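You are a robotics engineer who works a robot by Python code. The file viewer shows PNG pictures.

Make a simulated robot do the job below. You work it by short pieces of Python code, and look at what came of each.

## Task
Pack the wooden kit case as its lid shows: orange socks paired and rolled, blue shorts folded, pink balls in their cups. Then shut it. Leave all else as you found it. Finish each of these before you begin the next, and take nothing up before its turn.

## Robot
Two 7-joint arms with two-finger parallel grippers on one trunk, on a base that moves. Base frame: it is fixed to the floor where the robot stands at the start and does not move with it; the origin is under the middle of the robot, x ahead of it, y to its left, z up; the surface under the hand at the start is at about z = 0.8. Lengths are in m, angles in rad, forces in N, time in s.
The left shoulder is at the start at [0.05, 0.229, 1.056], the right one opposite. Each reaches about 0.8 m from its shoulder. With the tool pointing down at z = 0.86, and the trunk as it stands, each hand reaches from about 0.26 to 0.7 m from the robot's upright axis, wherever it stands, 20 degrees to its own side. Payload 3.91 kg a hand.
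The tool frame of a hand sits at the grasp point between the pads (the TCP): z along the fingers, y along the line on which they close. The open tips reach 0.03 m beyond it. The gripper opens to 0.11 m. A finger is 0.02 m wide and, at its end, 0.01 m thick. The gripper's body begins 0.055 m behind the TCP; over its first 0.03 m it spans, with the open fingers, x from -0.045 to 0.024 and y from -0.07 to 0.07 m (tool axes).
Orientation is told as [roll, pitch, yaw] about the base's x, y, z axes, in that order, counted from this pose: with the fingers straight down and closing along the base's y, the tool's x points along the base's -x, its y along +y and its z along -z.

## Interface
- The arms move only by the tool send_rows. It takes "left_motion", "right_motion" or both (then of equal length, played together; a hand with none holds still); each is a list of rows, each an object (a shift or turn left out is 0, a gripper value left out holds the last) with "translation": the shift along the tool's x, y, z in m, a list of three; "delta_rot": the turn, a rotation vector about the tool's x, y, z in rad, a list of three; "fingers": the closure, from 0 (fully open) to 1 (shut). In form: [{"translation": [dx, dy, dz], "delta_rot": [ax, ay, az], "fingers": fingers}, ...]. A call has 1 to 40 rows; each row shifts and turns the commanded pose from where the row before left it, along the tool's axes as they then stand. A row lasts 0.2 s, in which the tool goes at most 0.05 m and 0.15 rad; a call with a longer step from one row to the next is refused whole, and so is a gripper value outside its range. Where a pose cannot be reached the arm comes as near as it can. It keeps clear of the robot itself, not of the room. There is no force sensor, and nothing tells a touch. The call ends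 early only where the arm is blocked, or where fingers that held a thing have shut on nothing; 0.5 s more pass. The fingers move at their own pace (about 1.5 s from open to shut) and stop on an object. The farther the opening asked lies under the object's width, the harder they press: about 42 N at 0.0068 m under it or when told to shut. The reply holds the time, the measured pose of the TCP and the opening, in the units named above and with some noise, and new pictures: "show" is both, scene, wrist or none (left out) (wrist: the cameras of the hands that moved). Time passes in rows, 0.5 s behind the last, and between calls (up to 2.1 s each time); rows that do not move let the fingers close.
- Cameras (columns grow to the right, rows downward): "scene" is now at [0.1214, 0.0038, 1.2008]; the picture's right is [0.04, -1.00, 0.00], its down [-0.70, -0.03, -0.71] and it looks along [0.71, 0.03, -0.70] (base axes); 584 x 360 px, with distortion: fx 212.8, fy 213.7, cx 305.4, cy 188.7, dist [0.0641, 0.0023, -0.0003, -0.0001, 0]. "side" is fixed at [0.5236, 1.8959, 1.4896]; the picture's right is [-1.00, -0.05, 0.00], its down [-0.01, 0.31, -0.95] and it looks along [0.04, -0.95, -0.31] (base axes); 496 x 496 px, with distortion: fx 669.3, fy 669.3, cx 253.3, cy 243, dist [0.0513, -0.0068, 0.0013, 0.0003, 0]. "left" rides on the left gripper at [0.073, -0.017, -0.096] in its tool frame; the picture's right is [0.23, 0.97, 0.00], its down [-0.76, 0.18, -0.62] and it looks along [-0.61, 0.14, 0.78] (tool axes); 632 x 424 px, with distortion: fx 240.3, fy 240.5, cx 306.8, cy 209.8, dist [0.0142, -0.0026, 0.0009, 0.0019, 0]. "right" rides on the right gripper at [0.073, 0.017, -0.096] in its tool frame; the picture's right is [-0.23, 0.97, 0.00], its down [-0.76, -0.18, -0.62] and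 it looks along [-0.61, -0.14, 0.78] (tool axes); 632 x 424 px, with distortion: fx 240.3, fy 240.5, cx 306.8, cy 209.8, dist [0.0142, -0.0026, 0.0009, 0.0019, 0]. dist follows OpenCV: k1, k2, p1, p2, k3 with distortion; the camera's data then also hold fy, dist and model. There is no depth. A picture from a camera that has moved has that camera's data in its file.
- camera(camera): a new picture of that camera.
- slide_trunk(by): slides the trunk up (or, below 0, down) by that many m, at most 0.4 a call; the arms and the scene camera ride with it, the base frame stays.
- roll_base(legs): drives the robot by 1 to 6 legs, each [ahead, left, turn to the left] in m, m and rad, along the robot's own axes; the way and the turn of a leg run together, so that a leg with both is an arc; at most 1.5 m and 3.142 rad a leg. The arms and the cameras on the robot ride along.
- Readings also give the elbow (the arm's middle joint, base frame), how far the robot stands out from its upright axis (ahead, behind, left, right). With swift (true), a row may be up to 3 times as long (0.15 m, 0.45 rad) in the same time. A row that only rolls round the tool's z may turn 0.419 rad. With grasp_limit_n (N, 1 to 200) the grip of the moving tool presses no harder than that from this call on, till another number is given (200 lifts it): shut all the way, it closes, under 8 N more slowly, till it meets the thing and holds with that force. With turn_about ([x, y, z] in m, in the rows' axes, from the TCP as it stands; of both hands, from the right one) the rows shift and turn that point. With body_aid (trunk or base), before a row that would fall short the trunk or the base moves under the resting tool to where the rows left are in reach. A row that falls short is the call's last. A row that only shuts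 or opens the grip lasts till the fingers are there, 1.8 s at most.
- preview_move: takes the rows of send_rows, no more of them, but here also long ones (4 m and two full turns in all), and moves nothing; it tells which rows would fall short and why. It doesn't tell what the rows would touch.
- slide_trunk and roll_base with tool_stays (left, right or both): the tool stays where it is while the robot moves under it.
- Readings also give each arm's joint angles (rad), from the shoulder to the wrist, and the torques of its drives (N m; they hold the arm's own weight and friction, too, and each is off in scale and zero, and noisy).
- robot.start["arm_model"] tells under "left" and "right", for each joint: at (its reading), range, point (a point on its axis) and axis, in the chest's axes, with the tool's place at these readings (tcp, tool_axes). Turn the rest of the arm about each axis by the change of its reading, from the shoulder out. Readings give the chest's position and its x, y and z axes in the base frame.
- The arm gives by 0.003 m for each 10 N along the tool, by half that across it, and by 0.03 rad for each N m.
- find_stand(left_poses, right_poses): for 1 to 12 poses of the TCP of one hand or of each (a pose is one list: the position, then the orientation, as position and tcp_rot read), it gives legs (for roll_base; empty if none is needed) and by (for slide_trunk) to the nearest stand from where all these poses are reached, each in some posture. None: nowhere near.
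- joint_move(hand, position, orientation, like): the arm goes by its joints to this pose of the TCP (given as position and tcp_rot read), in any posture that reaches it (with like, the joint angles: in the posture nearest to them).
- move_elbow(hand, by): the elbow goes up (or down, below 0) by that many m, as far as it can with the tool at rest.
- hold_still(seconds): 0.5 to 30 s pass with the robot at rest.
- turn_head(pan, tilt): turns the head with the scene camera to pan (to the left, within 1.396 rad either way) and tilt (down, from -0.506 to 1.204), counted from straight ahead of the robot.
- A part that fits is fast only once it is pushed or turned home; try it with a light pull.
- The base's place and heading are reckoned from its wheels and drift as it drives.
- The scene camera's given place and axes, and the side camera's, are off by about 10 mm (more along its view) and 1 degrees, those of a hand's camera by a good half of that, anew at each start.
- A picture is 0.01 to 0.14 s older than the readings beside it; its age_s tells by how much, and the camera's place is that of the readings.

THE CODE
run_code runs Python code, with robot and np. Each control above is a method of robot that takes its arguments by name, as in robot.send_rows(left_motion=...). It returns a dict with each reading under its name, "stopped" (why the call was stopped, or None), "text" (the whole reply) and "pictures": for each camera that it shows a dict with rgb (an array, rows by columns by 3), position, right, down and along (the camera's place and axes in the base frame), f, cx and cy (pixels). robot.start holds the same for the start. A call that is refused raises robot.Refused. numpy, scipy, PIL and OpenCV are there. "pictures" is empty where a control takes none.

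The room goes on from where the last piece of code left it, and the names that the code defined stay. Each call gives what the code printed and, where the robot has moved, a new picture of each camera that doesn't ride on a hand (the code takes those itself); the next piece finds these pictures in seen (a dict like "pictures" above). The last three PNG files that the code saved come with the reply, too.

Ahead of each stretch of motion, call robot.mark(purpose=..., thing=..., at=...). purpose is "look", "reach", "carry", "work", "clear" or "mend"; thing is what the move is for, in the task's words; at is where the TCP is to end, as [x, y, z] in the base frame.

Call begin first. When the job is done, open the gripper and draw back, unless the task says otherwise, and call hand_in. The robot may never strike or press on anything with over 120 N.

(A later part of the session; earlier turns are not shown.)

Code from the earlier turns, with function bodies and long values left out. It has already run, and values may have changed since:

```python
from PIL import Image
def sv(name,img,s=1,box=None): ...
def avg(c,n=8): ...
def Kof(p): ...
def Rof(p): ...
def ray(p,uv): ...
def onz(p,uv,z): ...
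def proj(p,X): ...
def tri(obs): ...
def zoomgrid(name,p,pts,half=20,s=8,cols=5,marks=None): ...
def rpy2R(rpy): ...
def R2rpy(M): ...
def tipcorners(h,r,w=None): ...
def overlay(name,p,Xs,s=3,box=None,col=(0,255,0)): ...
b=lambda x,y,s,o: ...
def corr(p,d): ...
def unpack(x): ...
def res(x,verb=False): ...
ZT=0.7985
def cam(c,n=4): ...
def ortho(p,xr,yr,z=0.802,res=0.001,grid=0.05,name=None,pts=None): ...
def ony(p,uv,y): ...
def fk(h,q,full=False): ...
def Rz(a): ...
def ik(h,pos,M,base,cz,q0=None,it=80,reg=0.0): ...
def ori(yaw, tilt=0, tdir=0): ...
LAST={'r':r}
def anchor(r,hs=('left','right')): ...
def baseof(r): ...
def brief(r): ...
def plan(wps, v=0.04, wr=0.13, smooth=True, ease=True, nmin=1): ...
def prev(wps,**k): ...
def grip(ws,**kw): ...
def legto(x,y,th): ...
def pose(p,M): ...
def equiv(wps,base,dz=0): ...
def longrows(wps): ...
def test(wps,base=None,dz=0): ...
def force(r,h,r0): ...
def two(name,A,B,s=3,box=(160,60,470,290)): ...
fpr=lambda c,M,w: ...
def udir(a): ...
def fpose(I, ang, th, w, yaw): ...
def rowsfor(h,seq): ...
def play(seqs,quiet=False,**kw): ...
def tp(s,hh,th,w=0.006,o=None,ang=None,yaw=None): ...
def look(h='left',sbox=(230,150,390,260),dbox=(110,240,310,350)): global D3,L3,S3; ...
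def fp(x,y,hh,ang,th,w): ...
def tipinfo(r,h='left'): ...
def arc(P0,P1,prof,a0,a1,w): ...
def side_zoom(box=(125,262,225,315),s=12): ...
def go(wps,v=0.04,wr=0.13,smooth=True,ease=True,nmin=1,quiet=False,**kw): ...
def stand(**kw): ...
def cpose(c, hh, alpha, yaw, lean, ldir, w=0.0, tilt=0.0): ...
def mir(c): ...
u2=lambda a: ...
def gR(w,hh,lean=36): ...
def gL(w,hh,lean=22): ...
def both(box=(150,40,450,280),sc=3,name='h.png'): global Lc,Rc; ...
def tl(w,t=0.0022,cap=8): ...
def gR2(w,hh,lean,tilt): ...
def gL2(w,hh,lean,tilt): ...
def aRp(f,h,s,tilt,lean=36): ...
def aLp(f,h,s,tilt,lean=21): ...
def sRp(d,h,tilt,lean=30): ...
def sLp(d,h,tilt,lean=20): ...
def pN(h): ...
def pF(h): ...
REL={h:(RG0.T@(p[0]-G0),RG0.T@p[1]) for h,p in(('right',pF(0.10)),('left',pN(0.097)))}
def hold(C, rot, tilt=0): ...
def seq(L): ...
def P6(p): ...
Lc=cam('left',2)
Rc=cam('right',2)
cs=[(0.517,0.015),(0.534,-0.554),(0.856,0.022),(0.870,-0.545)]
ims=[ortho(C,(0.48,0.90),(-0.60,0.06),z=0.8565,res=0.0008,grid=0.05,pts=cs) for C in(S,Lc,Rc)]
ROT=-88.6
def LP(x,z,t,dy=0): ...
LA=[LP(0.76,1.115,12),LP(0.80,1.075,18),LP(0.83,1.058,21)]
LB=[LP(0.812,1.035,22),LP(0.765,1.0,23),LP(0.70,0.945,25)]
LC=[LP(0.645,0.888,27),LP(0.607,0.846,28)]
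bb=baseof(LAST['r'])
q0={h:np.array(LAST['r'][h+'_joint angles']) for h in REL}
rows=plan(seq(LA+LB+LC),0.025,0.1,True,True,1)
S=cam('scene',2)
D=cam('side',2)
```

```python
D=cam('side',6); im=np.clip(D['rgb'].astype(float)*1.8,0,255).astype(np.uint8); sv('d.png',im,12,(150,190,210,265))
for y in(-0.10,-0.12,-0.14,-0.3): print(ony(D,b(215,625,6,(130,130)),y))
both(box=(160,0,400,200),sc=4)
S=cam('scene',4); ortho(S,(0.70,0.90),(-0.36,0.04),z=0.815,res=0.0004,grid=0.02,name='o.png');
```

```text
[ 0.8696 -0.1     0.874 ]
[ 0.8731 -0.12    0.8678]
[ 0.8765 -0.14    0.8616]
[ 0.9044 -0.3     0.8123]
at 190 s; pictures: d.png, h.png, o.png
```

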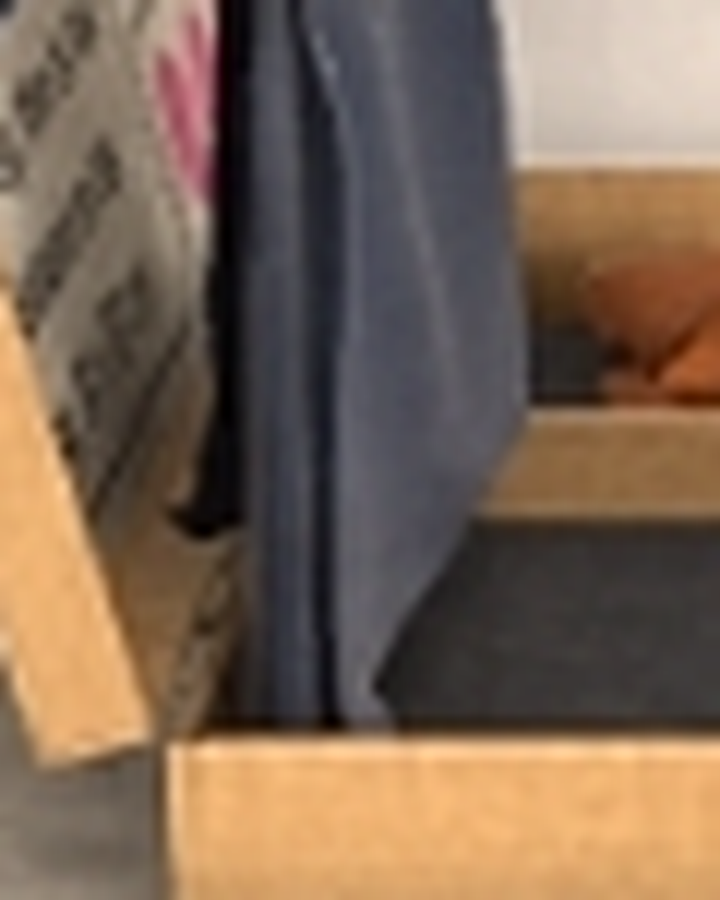

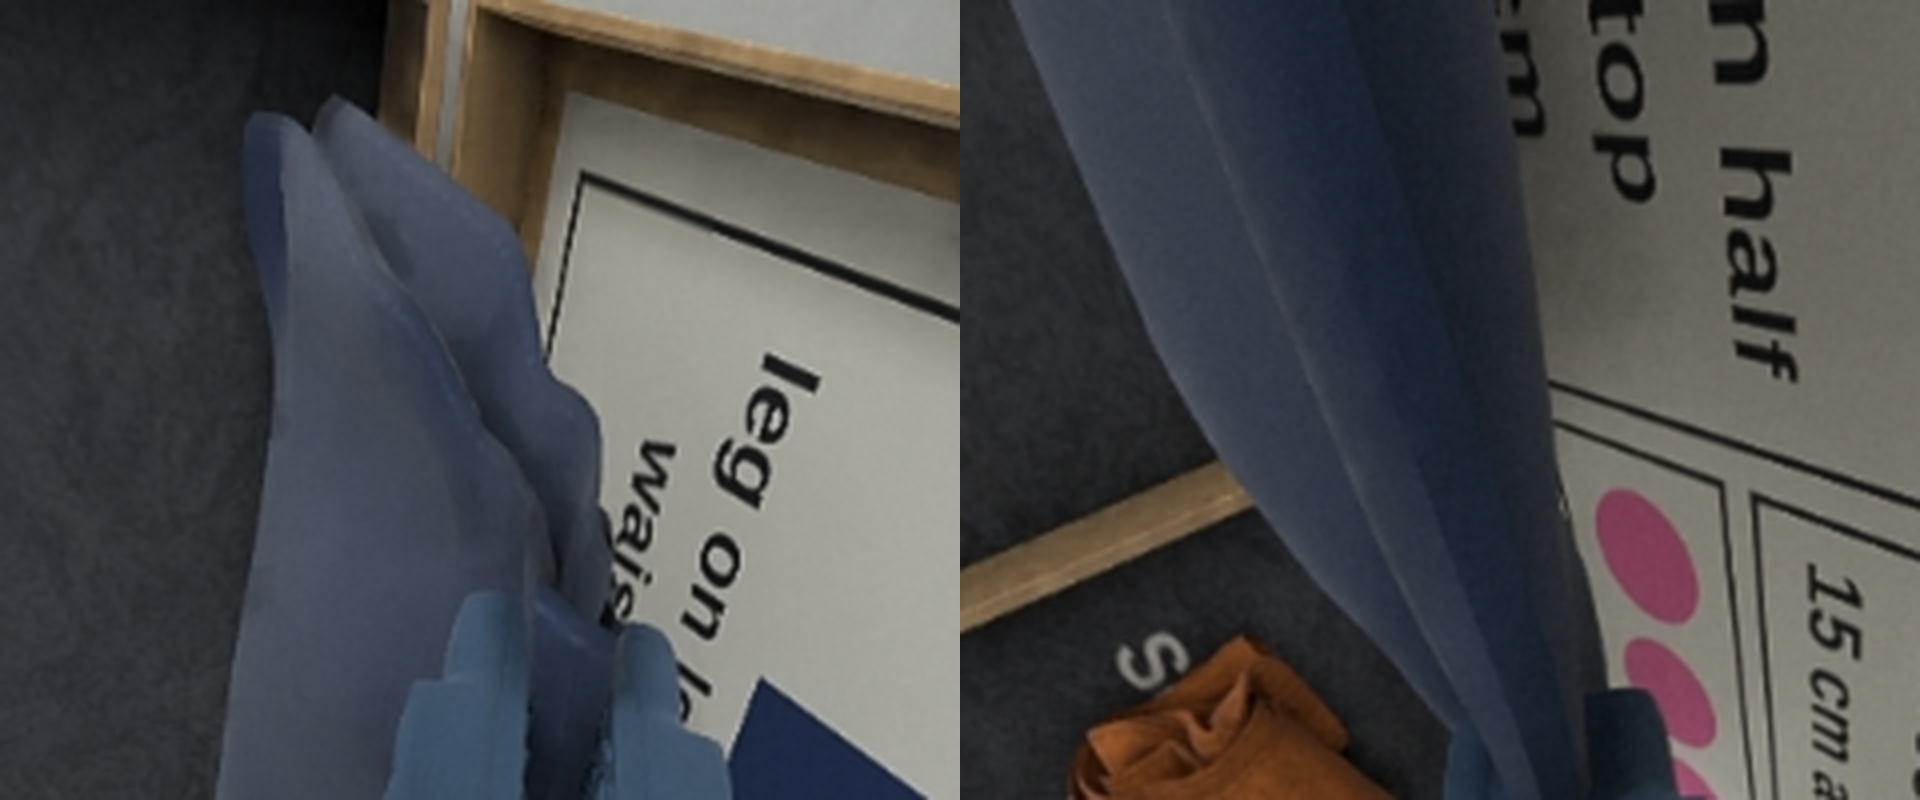

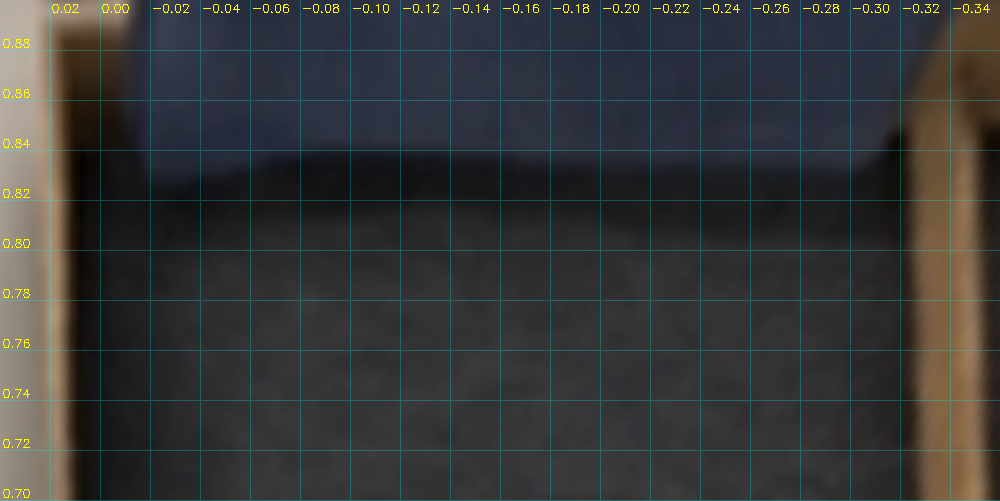

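```python
LB=[LP(0.814,1.038,22),LP(0.765,0.997,23),LP(0.705,0.94,25)]
r=go(seq(LB),v=0.016,wr=0.08); print([l for l in r['text'].split('\n') if 'stands' in l])
both(box=(60,0,560,280),sc=2)
S=cam('scene',2); D=cam('side',4); sv('s.png',S['rgb'],5,(270,120,500,310)); im=np.clip(D['rgb'].astype(float)*1.5,0,255).astype(np.uint8); sv('d.png',im,7,(140,160,310,280))
```

```text
t 192.9 stopped None base [ 0.181  0.008 -0.089] chest [0.181 0.009 1.258]
 left: [ 0.6892 -0.0663  0.9674] rpy [ 0.438 -0.004 -1.548] w 0.0091 q [ 1.64  0.04 -2.04  1.46  1.21 -1.12  0.14] tq [14.4  1.3  5.  -1.8 -0.2 -0.7 -0. ] el [0.56 0.2  1.27] dev [-0.5 -1.4  0.2]
 right: [ 0.6935 -0.289   0.971 ] rpy [ 0.436 -0.171 -1.625] w 0.0082 q [ 1.29  0.84 -1.58  1.75 -2.26  1.26 -0.61] tq [ 7.3  4.3  4.3 -0.2 -0.7  0.4 -0.1] el [ 0.4  -0.46  1.2 ] dev [ 0.3  0.1 -0.1]
['stands out: [0.56, 0.3, 0.3, 0.51]']
at 193 s; pictures: scene, side, h.png, s.png, d.png
```

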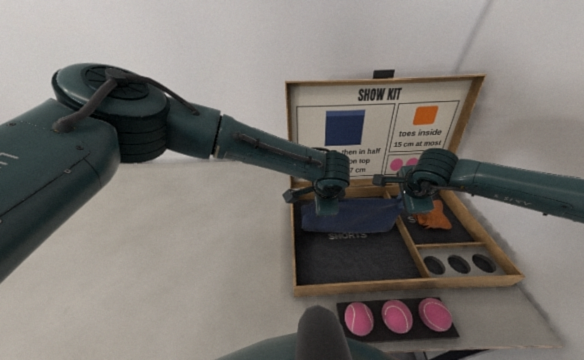

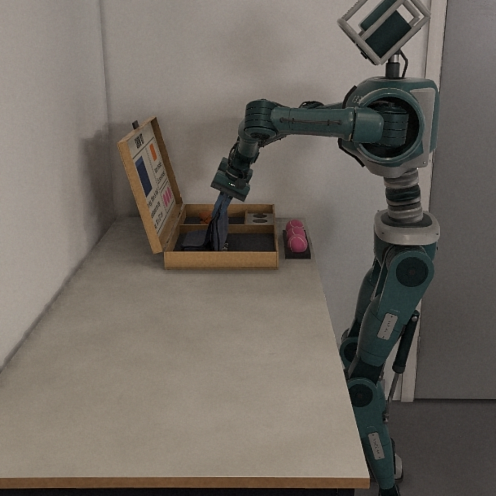

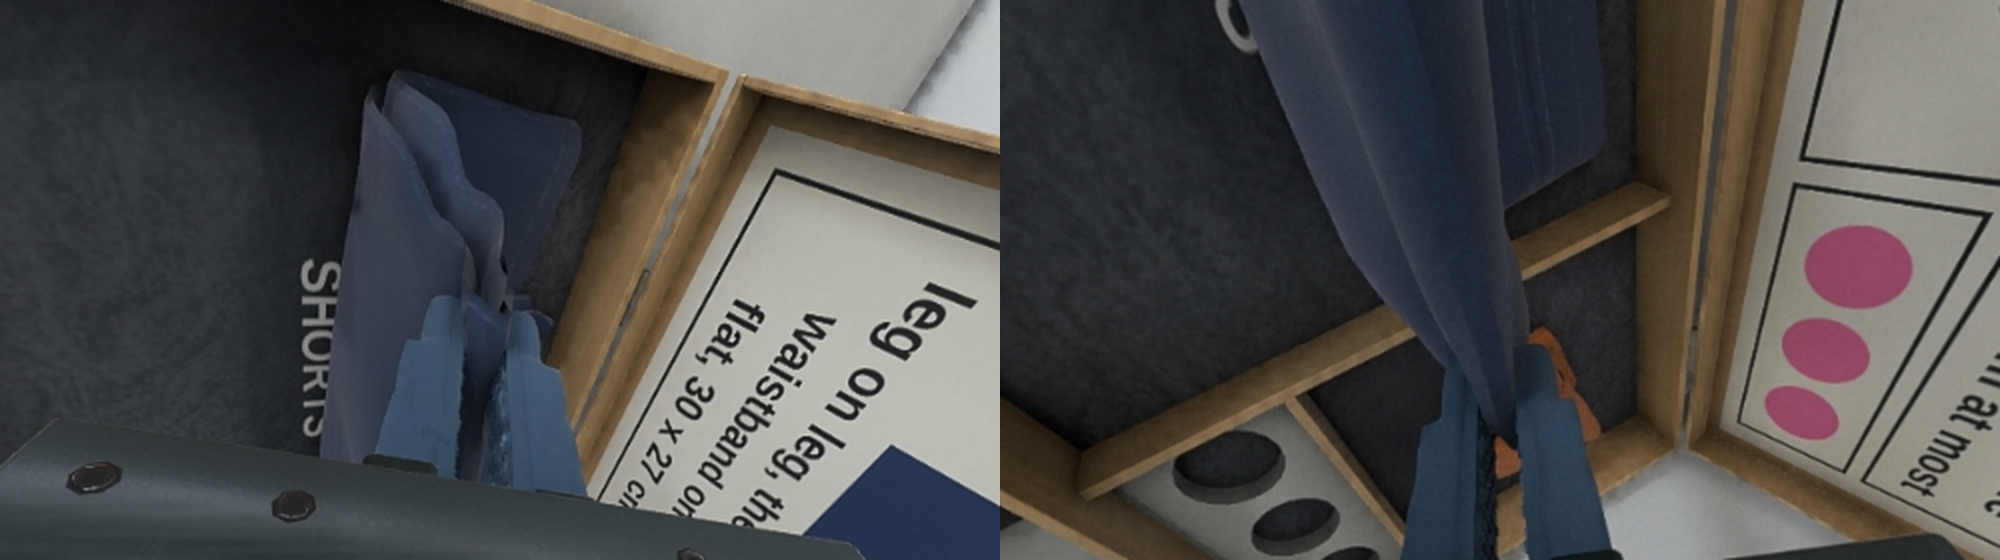

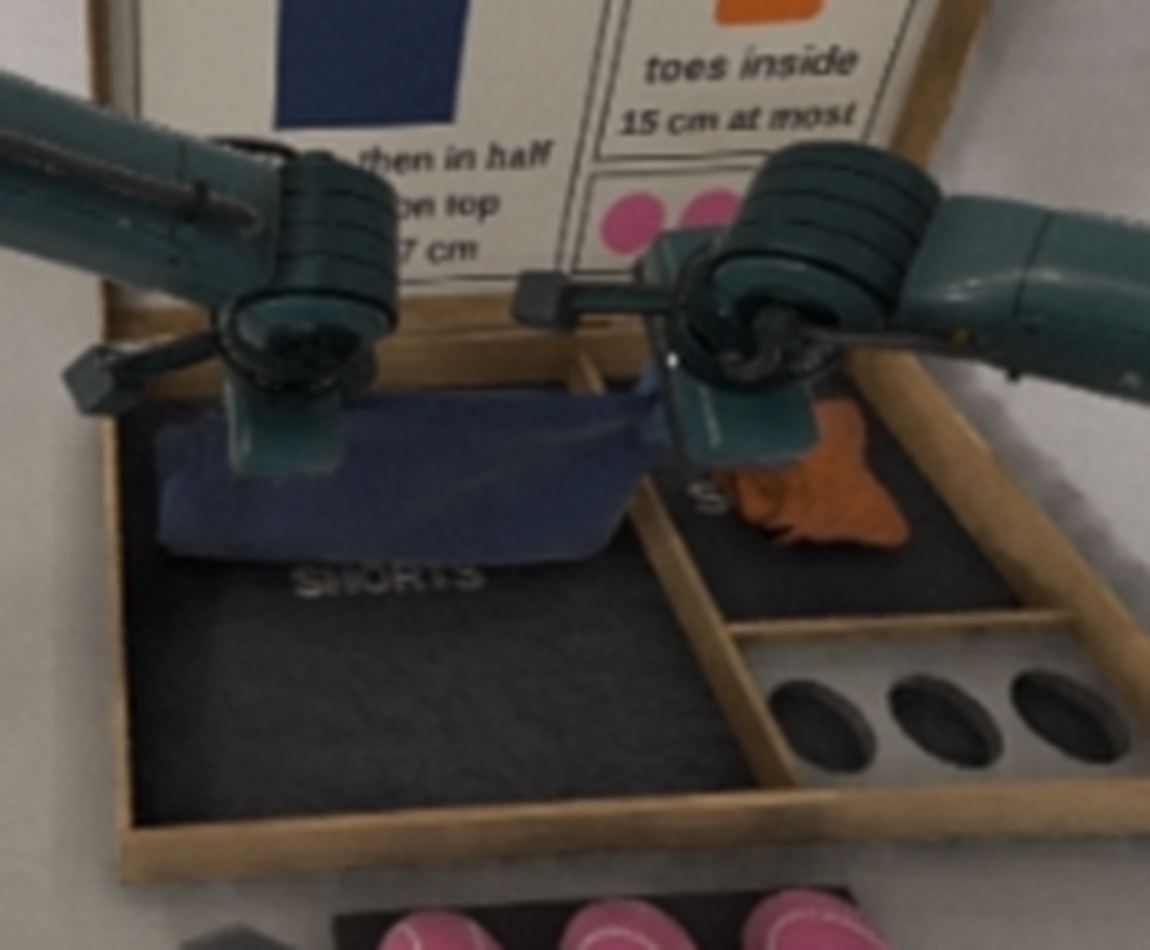

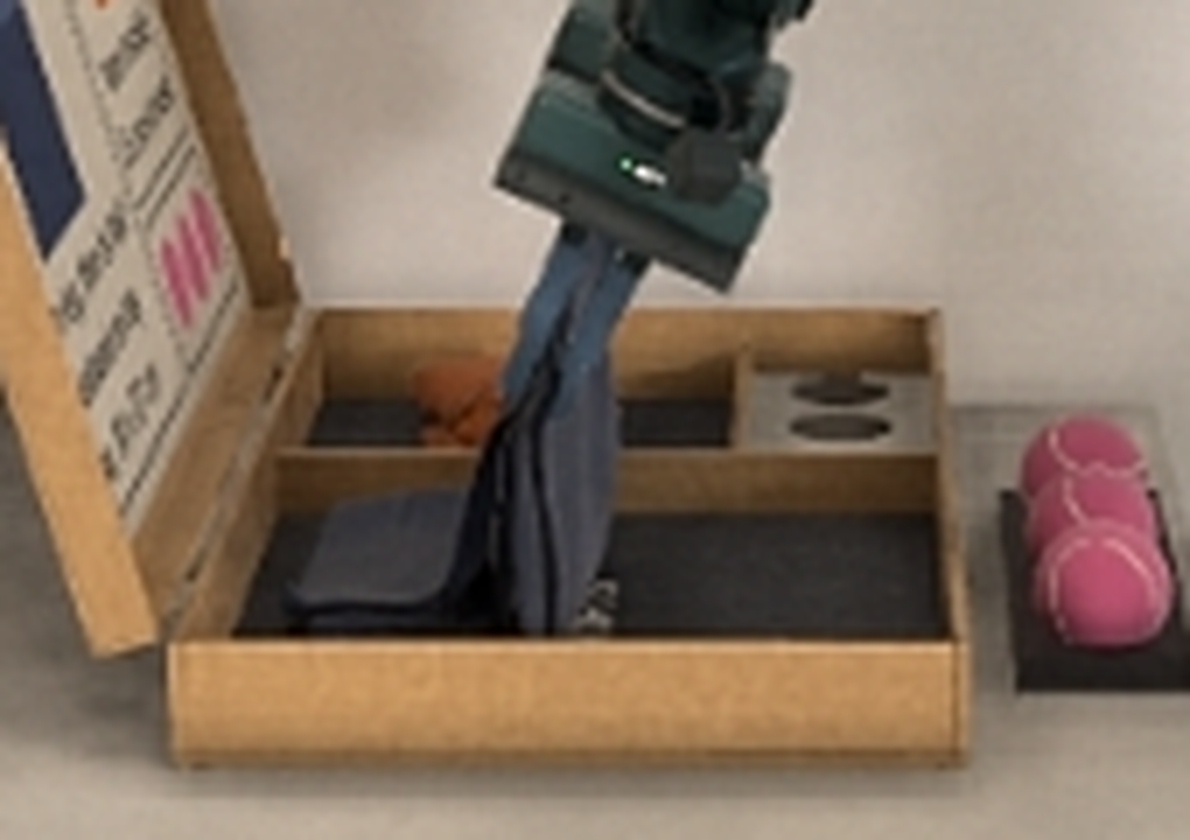

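```python
a=ortho(Lc,(0.66,0.88),(-0.17,0.03),z=0.812,res=0.0004,grid=0.02)
b_=ortho(Rc,(0.66,0.88),(-0.36,-0.16),z=0.82,res=0.0004,grid=0.02)
Image.fromarray(np.hstack([a[:550],b_[:550]])).save('o.png')
```

```text
at 193 s; pictures: o.png
```

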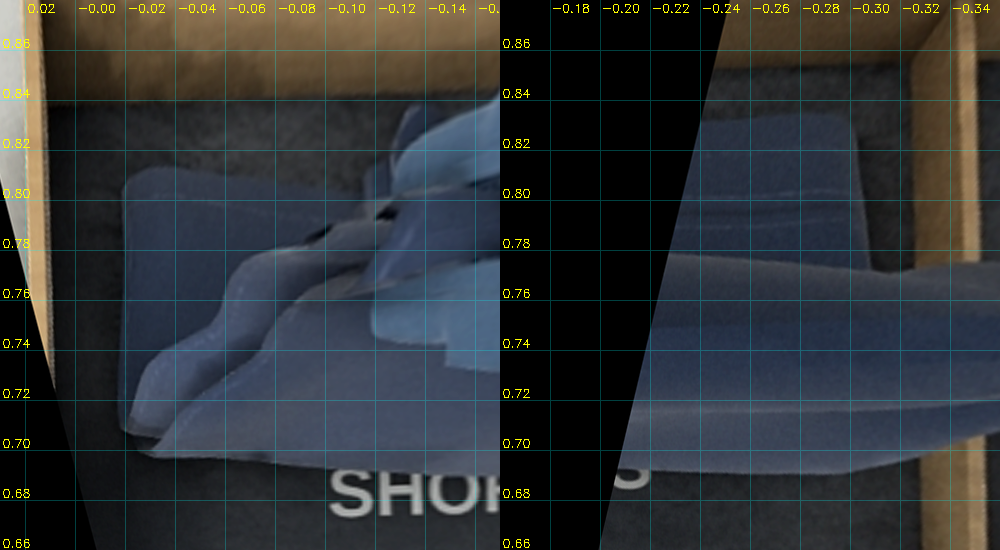

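```python
LC=[LP(0.645,0.886,26,0.001),LP(0.605,0.856,26,0.002),LP(0.588,0.844,26,0.002)]
r=go(seq(LC),v=0.016,wr=0.08); print([l for l in r['text'].split('\n') if 'stands' in l])
both(box=(60,0,560,280),sc=2)
S=cam('scene',2); D=cam('side',4); sv('s.png',S['rgb'],5,(270,160,500,350)); im=np.clip(D['rgb'].astype(float)*1.5,0,255).astype(np.uint8); sv('d.png',im,7,(150,170,320,280))
```

```text
t 196.0 stopped None base [ 0.181  0.008 -0.089] chest [0.181 0.009 1.264]
 left: [ 0.5723 -0.0666  0.8714] rpy [ 0.454 -0.002 -1.548] w 0.0091 q [ 1.44 -0.05 -2.18  1.66  0.89 -1.2   0.57] tq [11.4 -0.6  4.9 -0.3  0.1 -0.6 -0. ] el [0.55 0.17 1.21] dev [ 0.1 -0.8  0.4]
 right: [ 0.5751 -0.2896  0.8743] rpy [ 0.459 -0.171 -1.633] w 0.0082 q [ 1.01  1.   -1.7   2.01 -2.66  1.18 -0.29] tq [ 4.6  7.3  3.1  2.1 -0.6  0.6  0. ] el [ 0.34 -0.49  1.16] dev [-0.5  0.4 -0.5]
['stands out: [0.44, 0.3, 0.3, 0.54]']
at 196 s; pictures: scene, side, h.png, s.png, d.png
```

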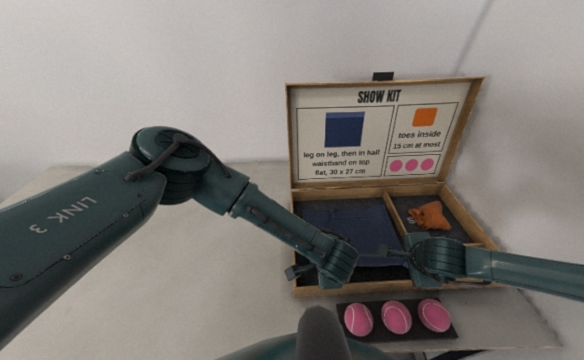

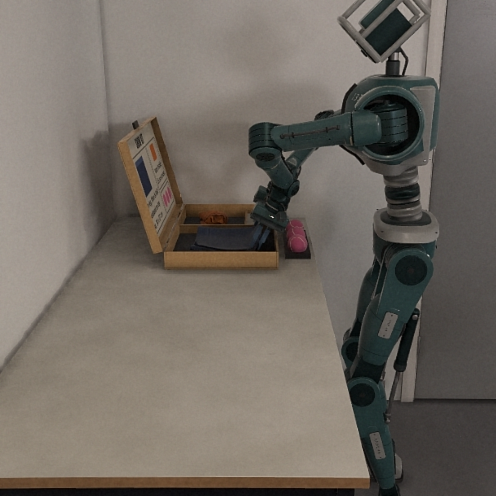

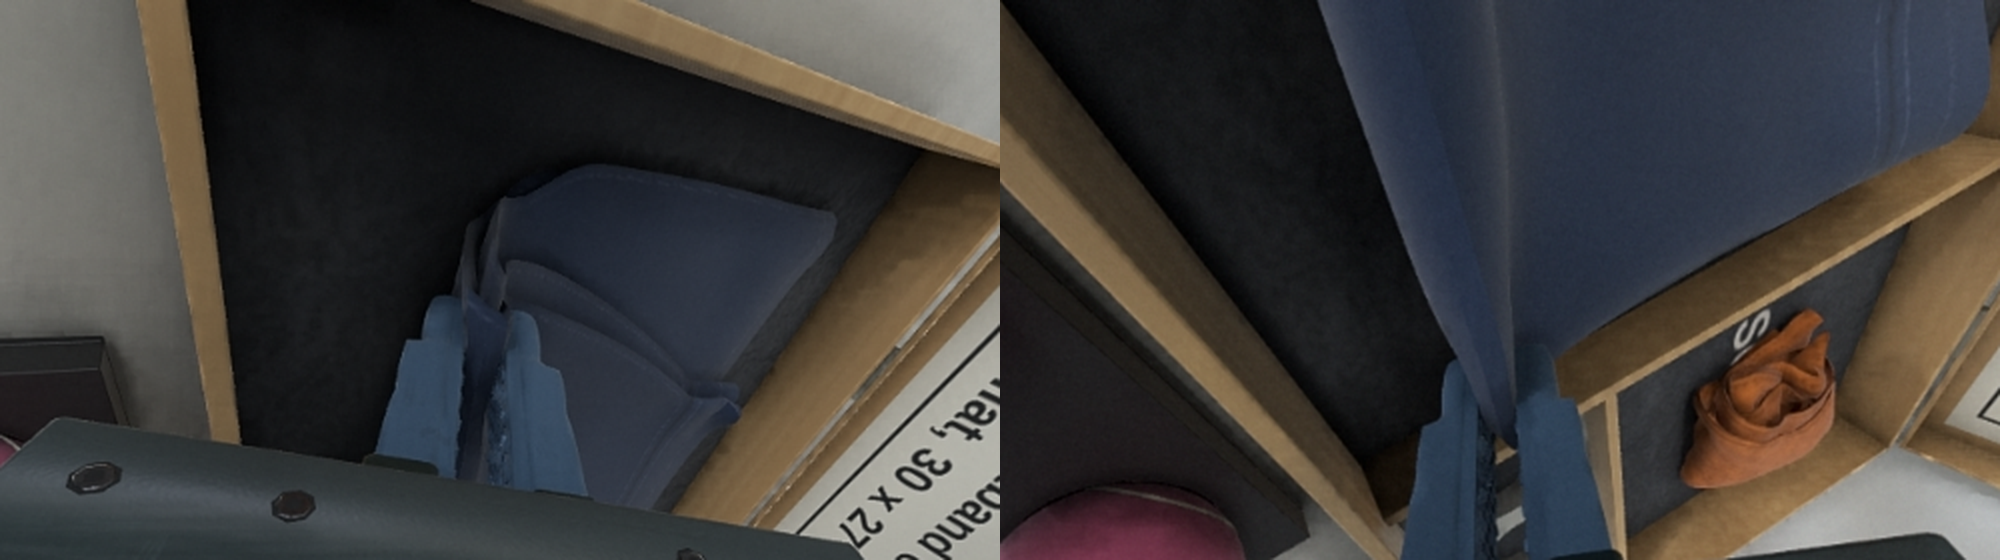

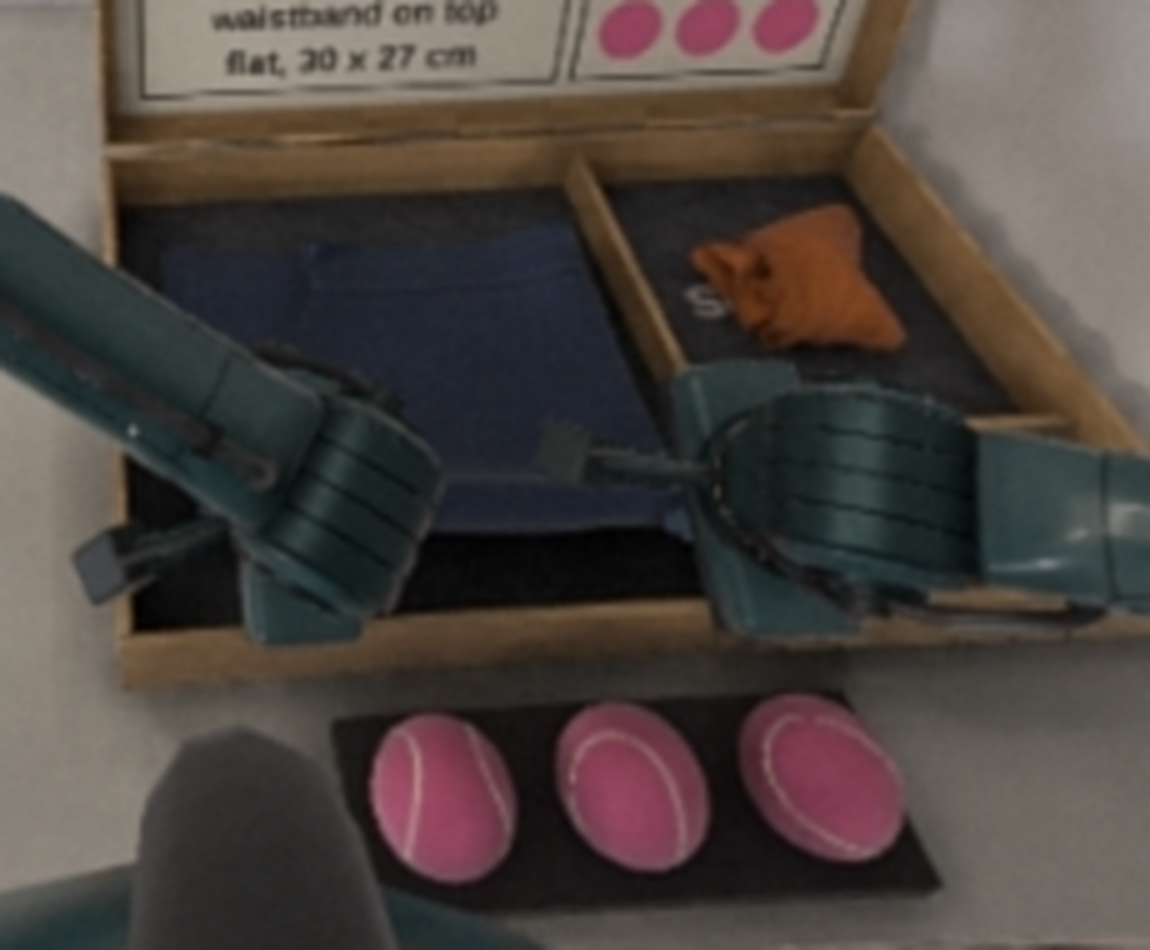

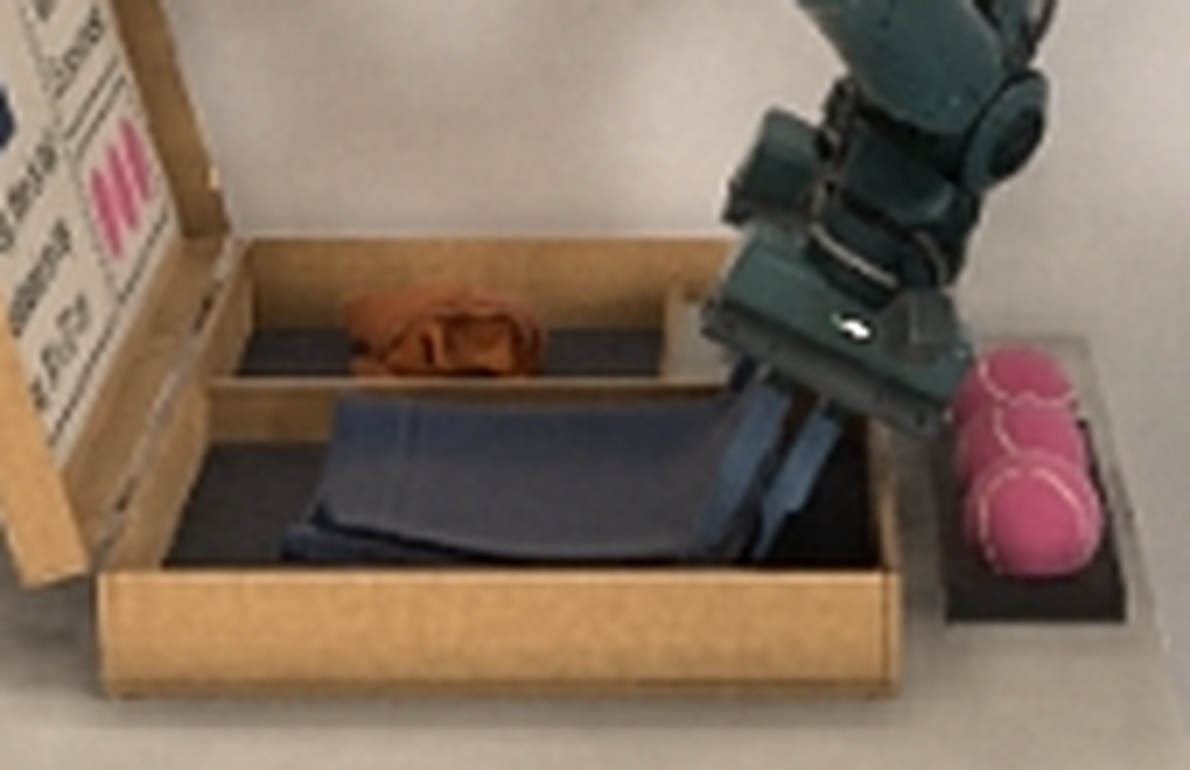

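```python
robot.mark(purpose='clear',thing='blue shorts',at=[0.56,-0.07,0.97])
r=grip({'right':0.034,'left':0.034})
both(box=(60,0,560,280),sc=2)
S=cam('scene',2); D=cam('side',4); sv('s.png',S['rgb'],5,(270,160,500,350)); im=np.clip(D['rgb'].astype(float)*1.5,0,255).astype(np.uint8); sv('d.png',im,7,(150,170,320,280))
```

```text
t 197.7 stopped None base [ 0.181  0.008 -0.089] chest [0.181 0.009 1.264]
 left: [ 0.5721 -0.0666  0.8711] rpy [ 0.452 -0.002 -1.548] w 0.0343 q [ 1.43 -0.05 -2.18  1.66  0.89 -1.2   0.57] tq [12.8 -1.1  5.1  0.  -0.3 -0.2  0. ] el [0.55 0.17 1.21] dev [-0.1 -0.8  0.1]
 right: [ 0.5744 -0.2893  0.874 ] rpy [ 0.457 -0.171 -1.634] w 0.0341 q [ 1.01  1.   -1.7   2.01 -2.66  1.18 -0.29] tq [ 4.4  4.4  3.5  2.7 -0.5  0.2  0. ] el [ 0.34 -0.49  1.16] dev [-1.2  0.7 -0.8]
at 198 s; pictures: scene, side, h.png, s.png, d.png
```

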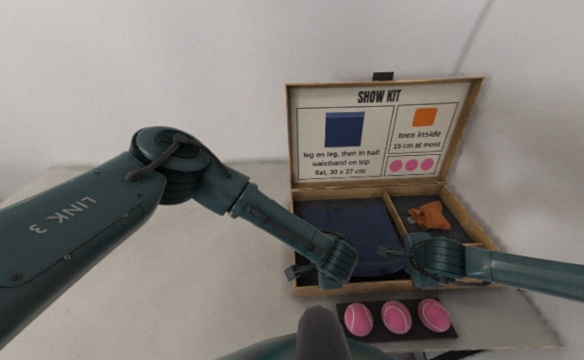

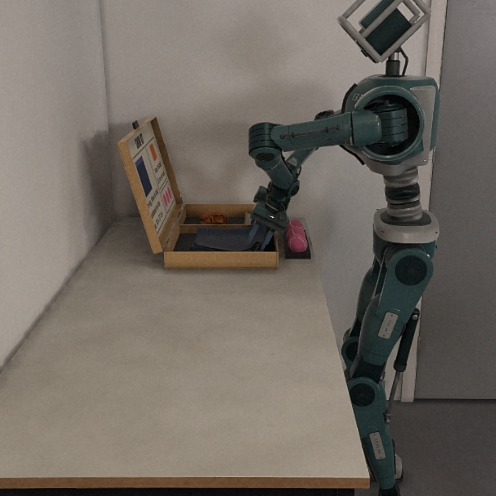

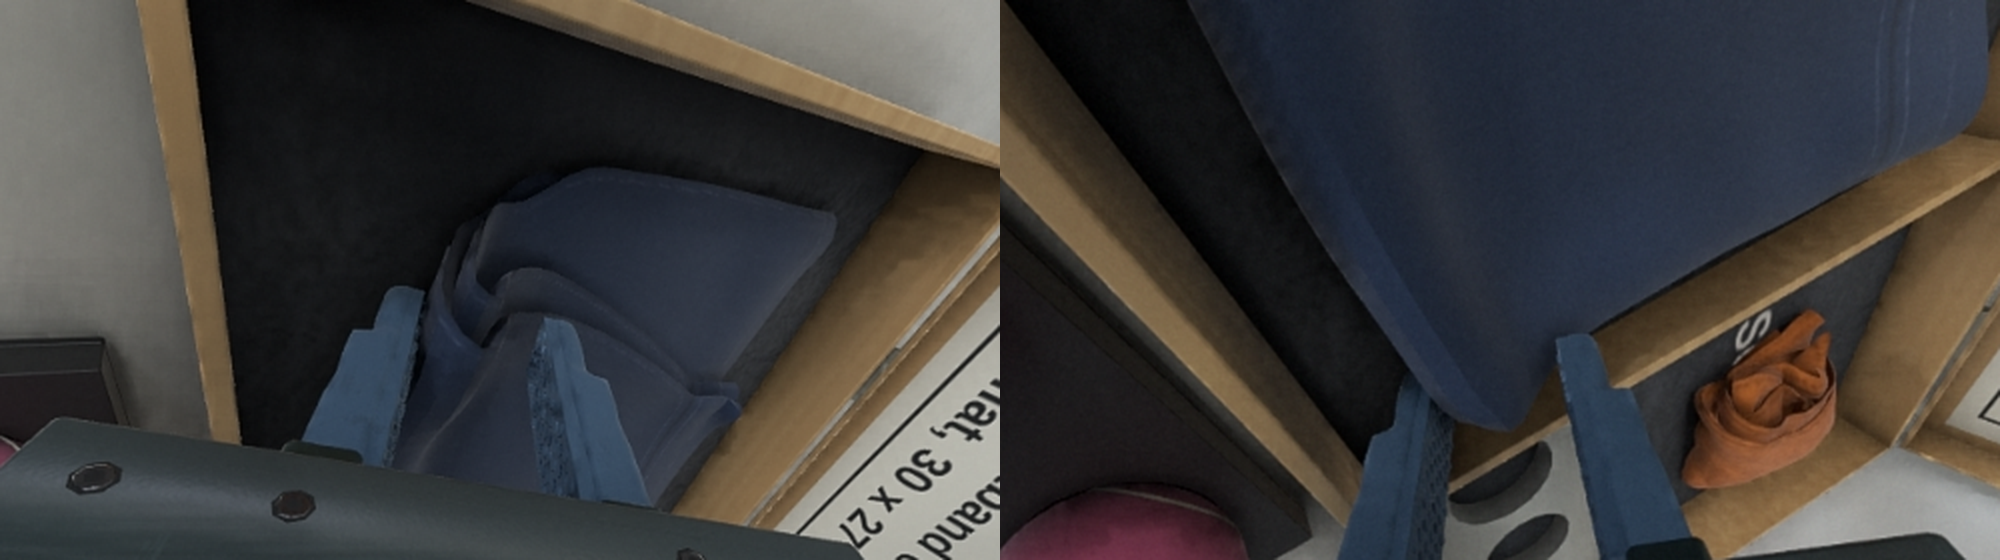

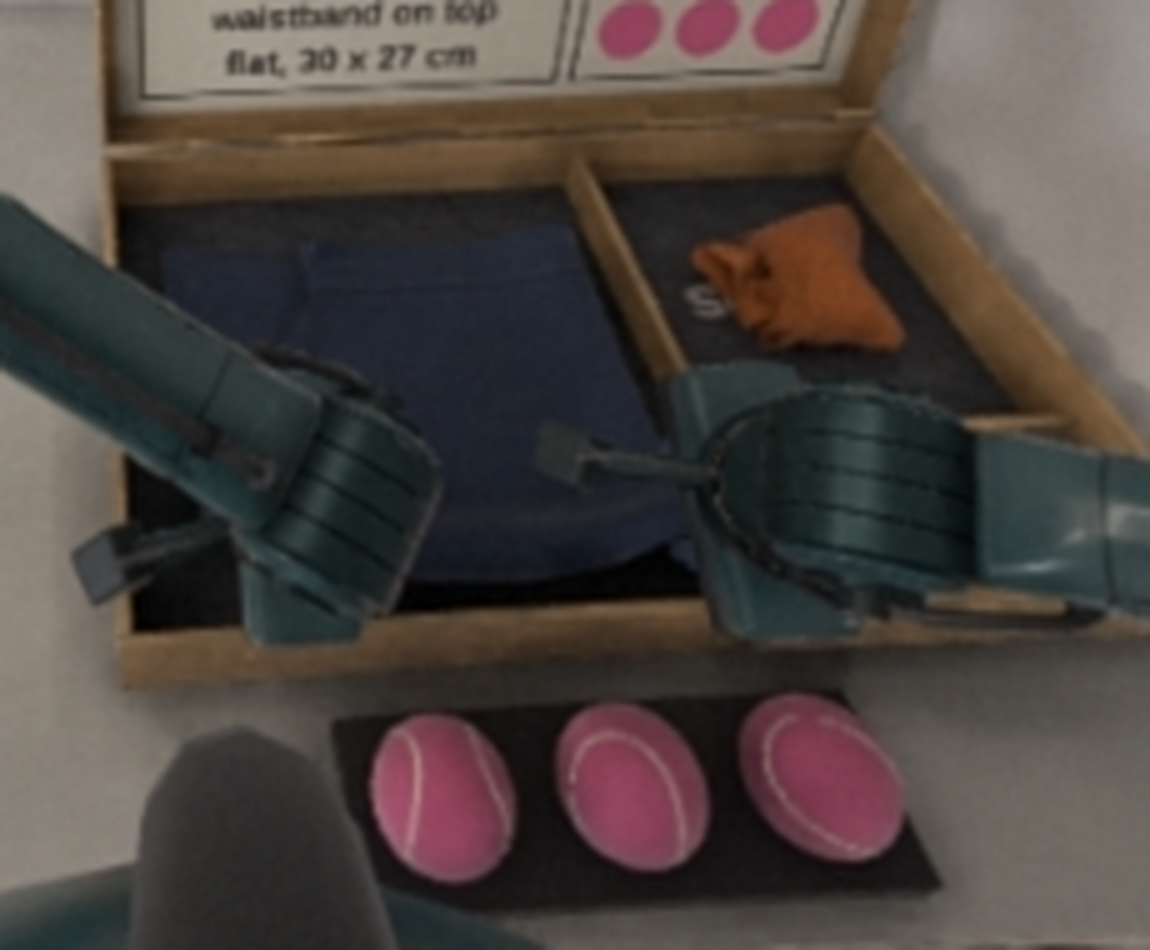

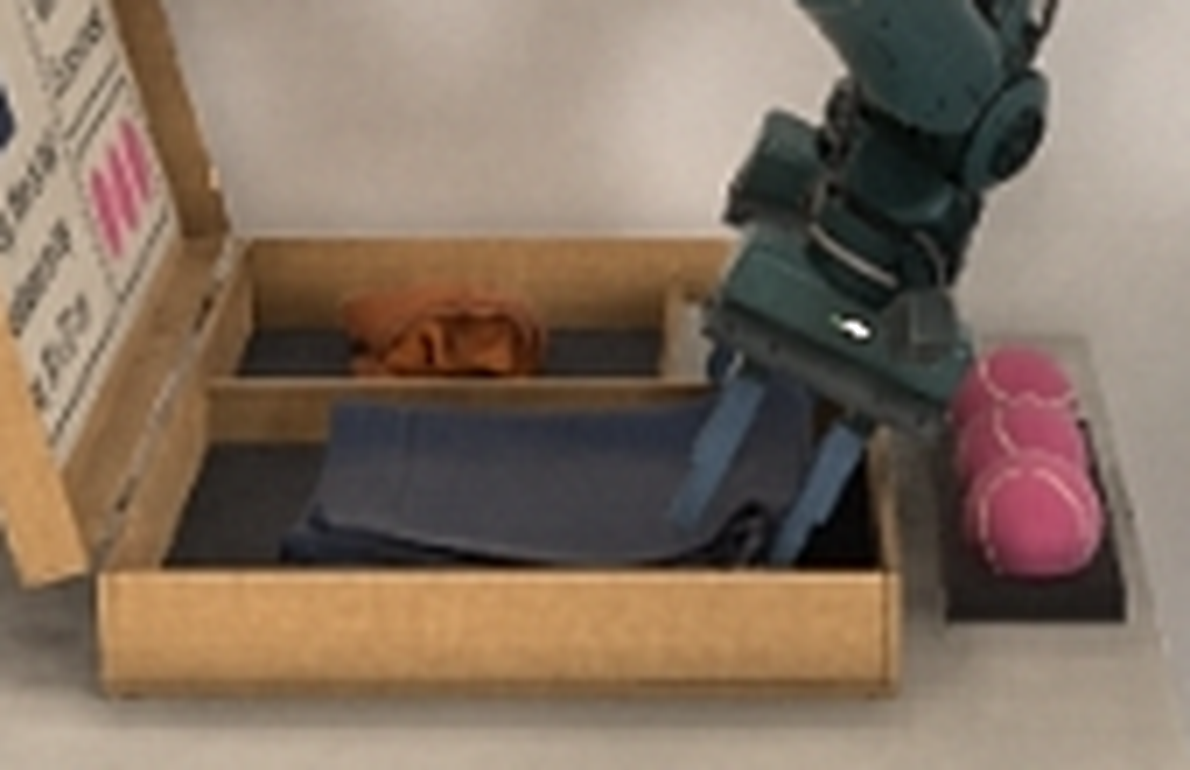

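```python
W=seq([LP(0.577,0.848,16,0.002),LP(0.568,0.88,10,0.002),LP(0.575,0.97,4,0.002)])
rows=plan(W,0.015,0.08,True,True,1); pv=robot.preview_move(**rows); print(len(rows['left_motion']),pv['text'])
r=go(W,v=0.015,wr=0.08)
both(box=(60,0,632,330),sc=2)
S=cam('scene',4); D=cam('side',4); sv('s.png',np.clip(S['rgb']*1.5,0,255).astype(np.uint8),5,(270,160,500,350)); im=np.clip(D['rgb'].astype(float)*1.5,0,255).astype(np.uint8); sv('d.png',im,7,(150,170,320,280))
```

```text
13 every row is in reach
t 201.0 stopped None base [ 0.181  0.008 -0.089] chest [0.181 0.009 1.265]
 left: [ 0.5704 -0.0665  1.0001] rpy [ 0.072  0.002 -1.55 ] w 0.0343 q [ 1.62  0.12 -1.86  1.7   1.52 -1.29  0.13] tq [13.9  0.6  6.5 -0.2 -0.   0.   0. ] el [0.56 0.22 1.27] dev [ 0.1 -0.6  0.2]
 right: [ 0.5745 -0.2898  1.0034] rpy [ 0.072 -0.188 -1.564] w 0.0341 q [ 1.32  0.98 -1.52  2.02 -1.93  1.6  -0.63] tq [ 5.7  2.   4.   0.6 -0.3  0.3  0. ] el [ 0.37 -0.49  1.22] dev [-0.8  0.2 -0.9]
at 201 s; pictures: scene, side, s.png, d.png
```

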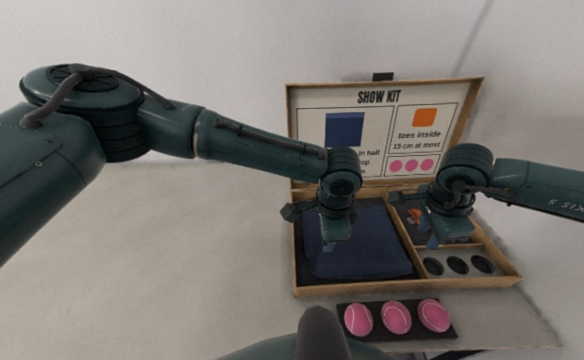

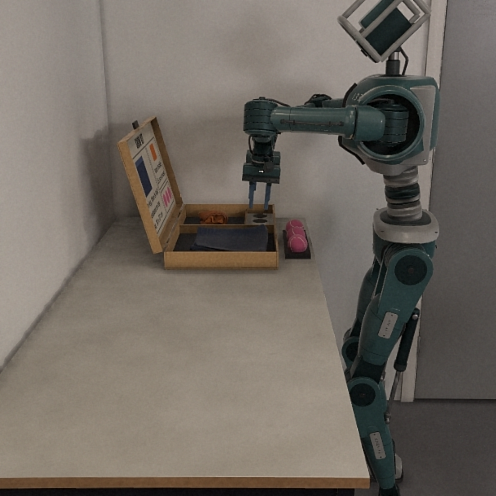

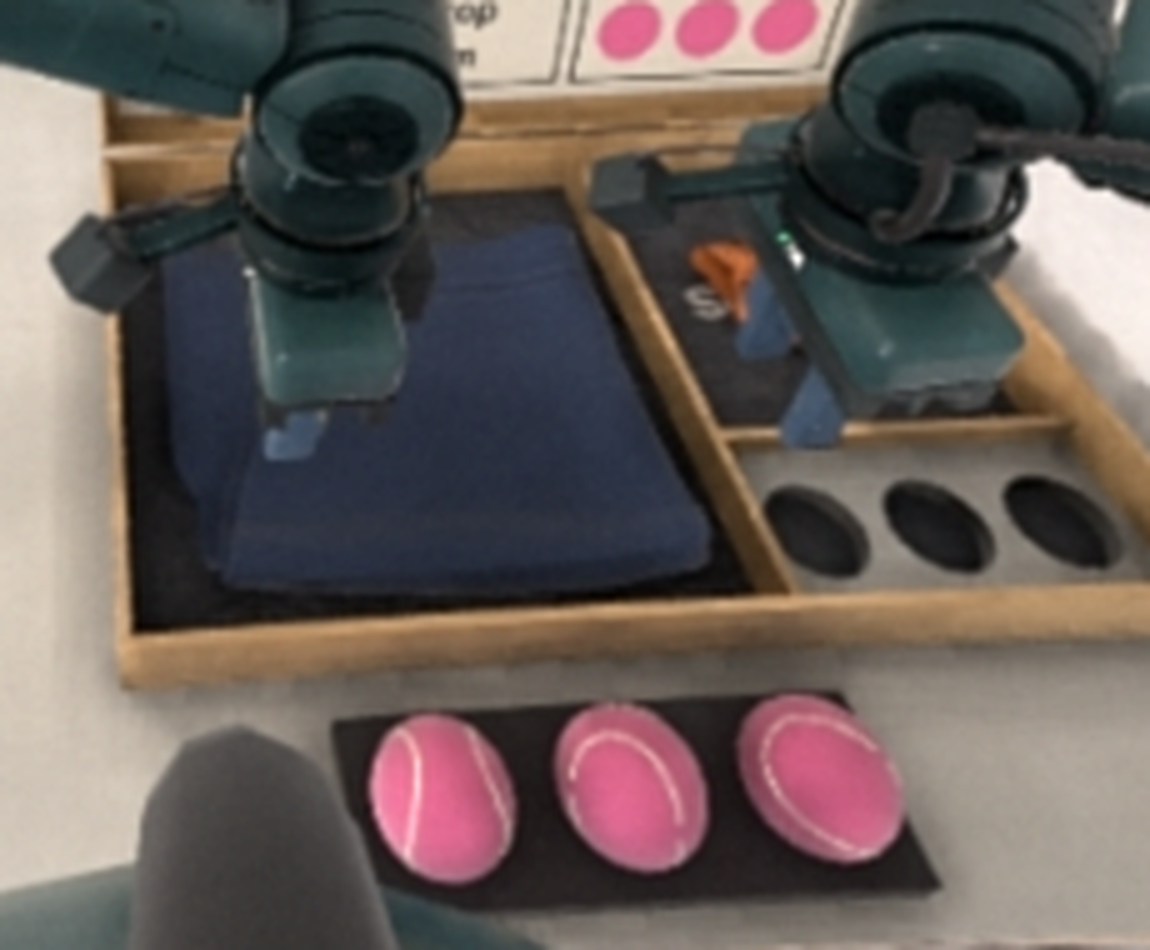

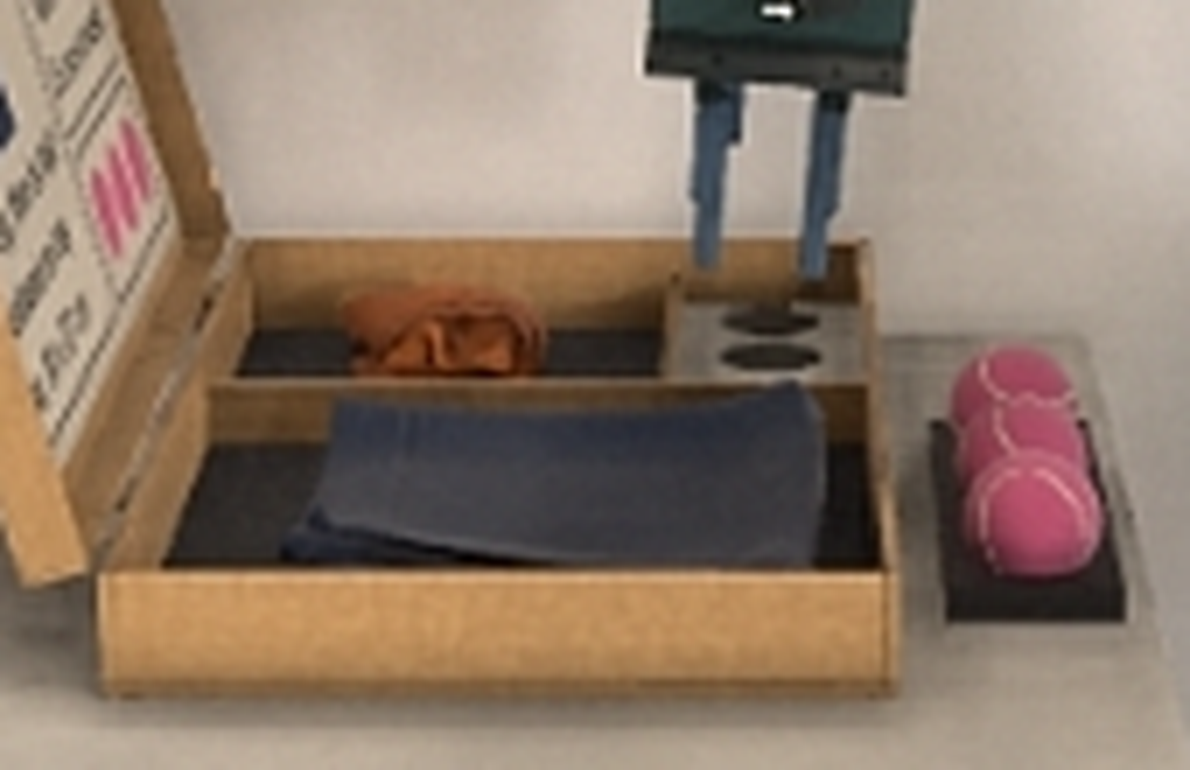

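```python
Lc=cam('left',6); Rc=cam('right',6)
def br(C,g=1.6): 
    C=dict(C); C['rgb']=np.clip(C['rgb'].astype(float)*g,0,255).astype(np.uint8); return C
sv('l.png',br(Lc)['rgb'],3,(200,0,632,300)); sv('r.png',br(Rc)['rgb'],3,(200,0,632,300))
ims=[ortho(br(C,1.4),(0.52,0.86),(-0.35,0.02),z=0.817,res=0.0006,grid=0.05) for C in(Lc,S,Rc)]
Image.fromarray(np.hstack(ims)).save('o.png')
```

```text
at 201 s; pictures: l.png, r.png, o.png
```

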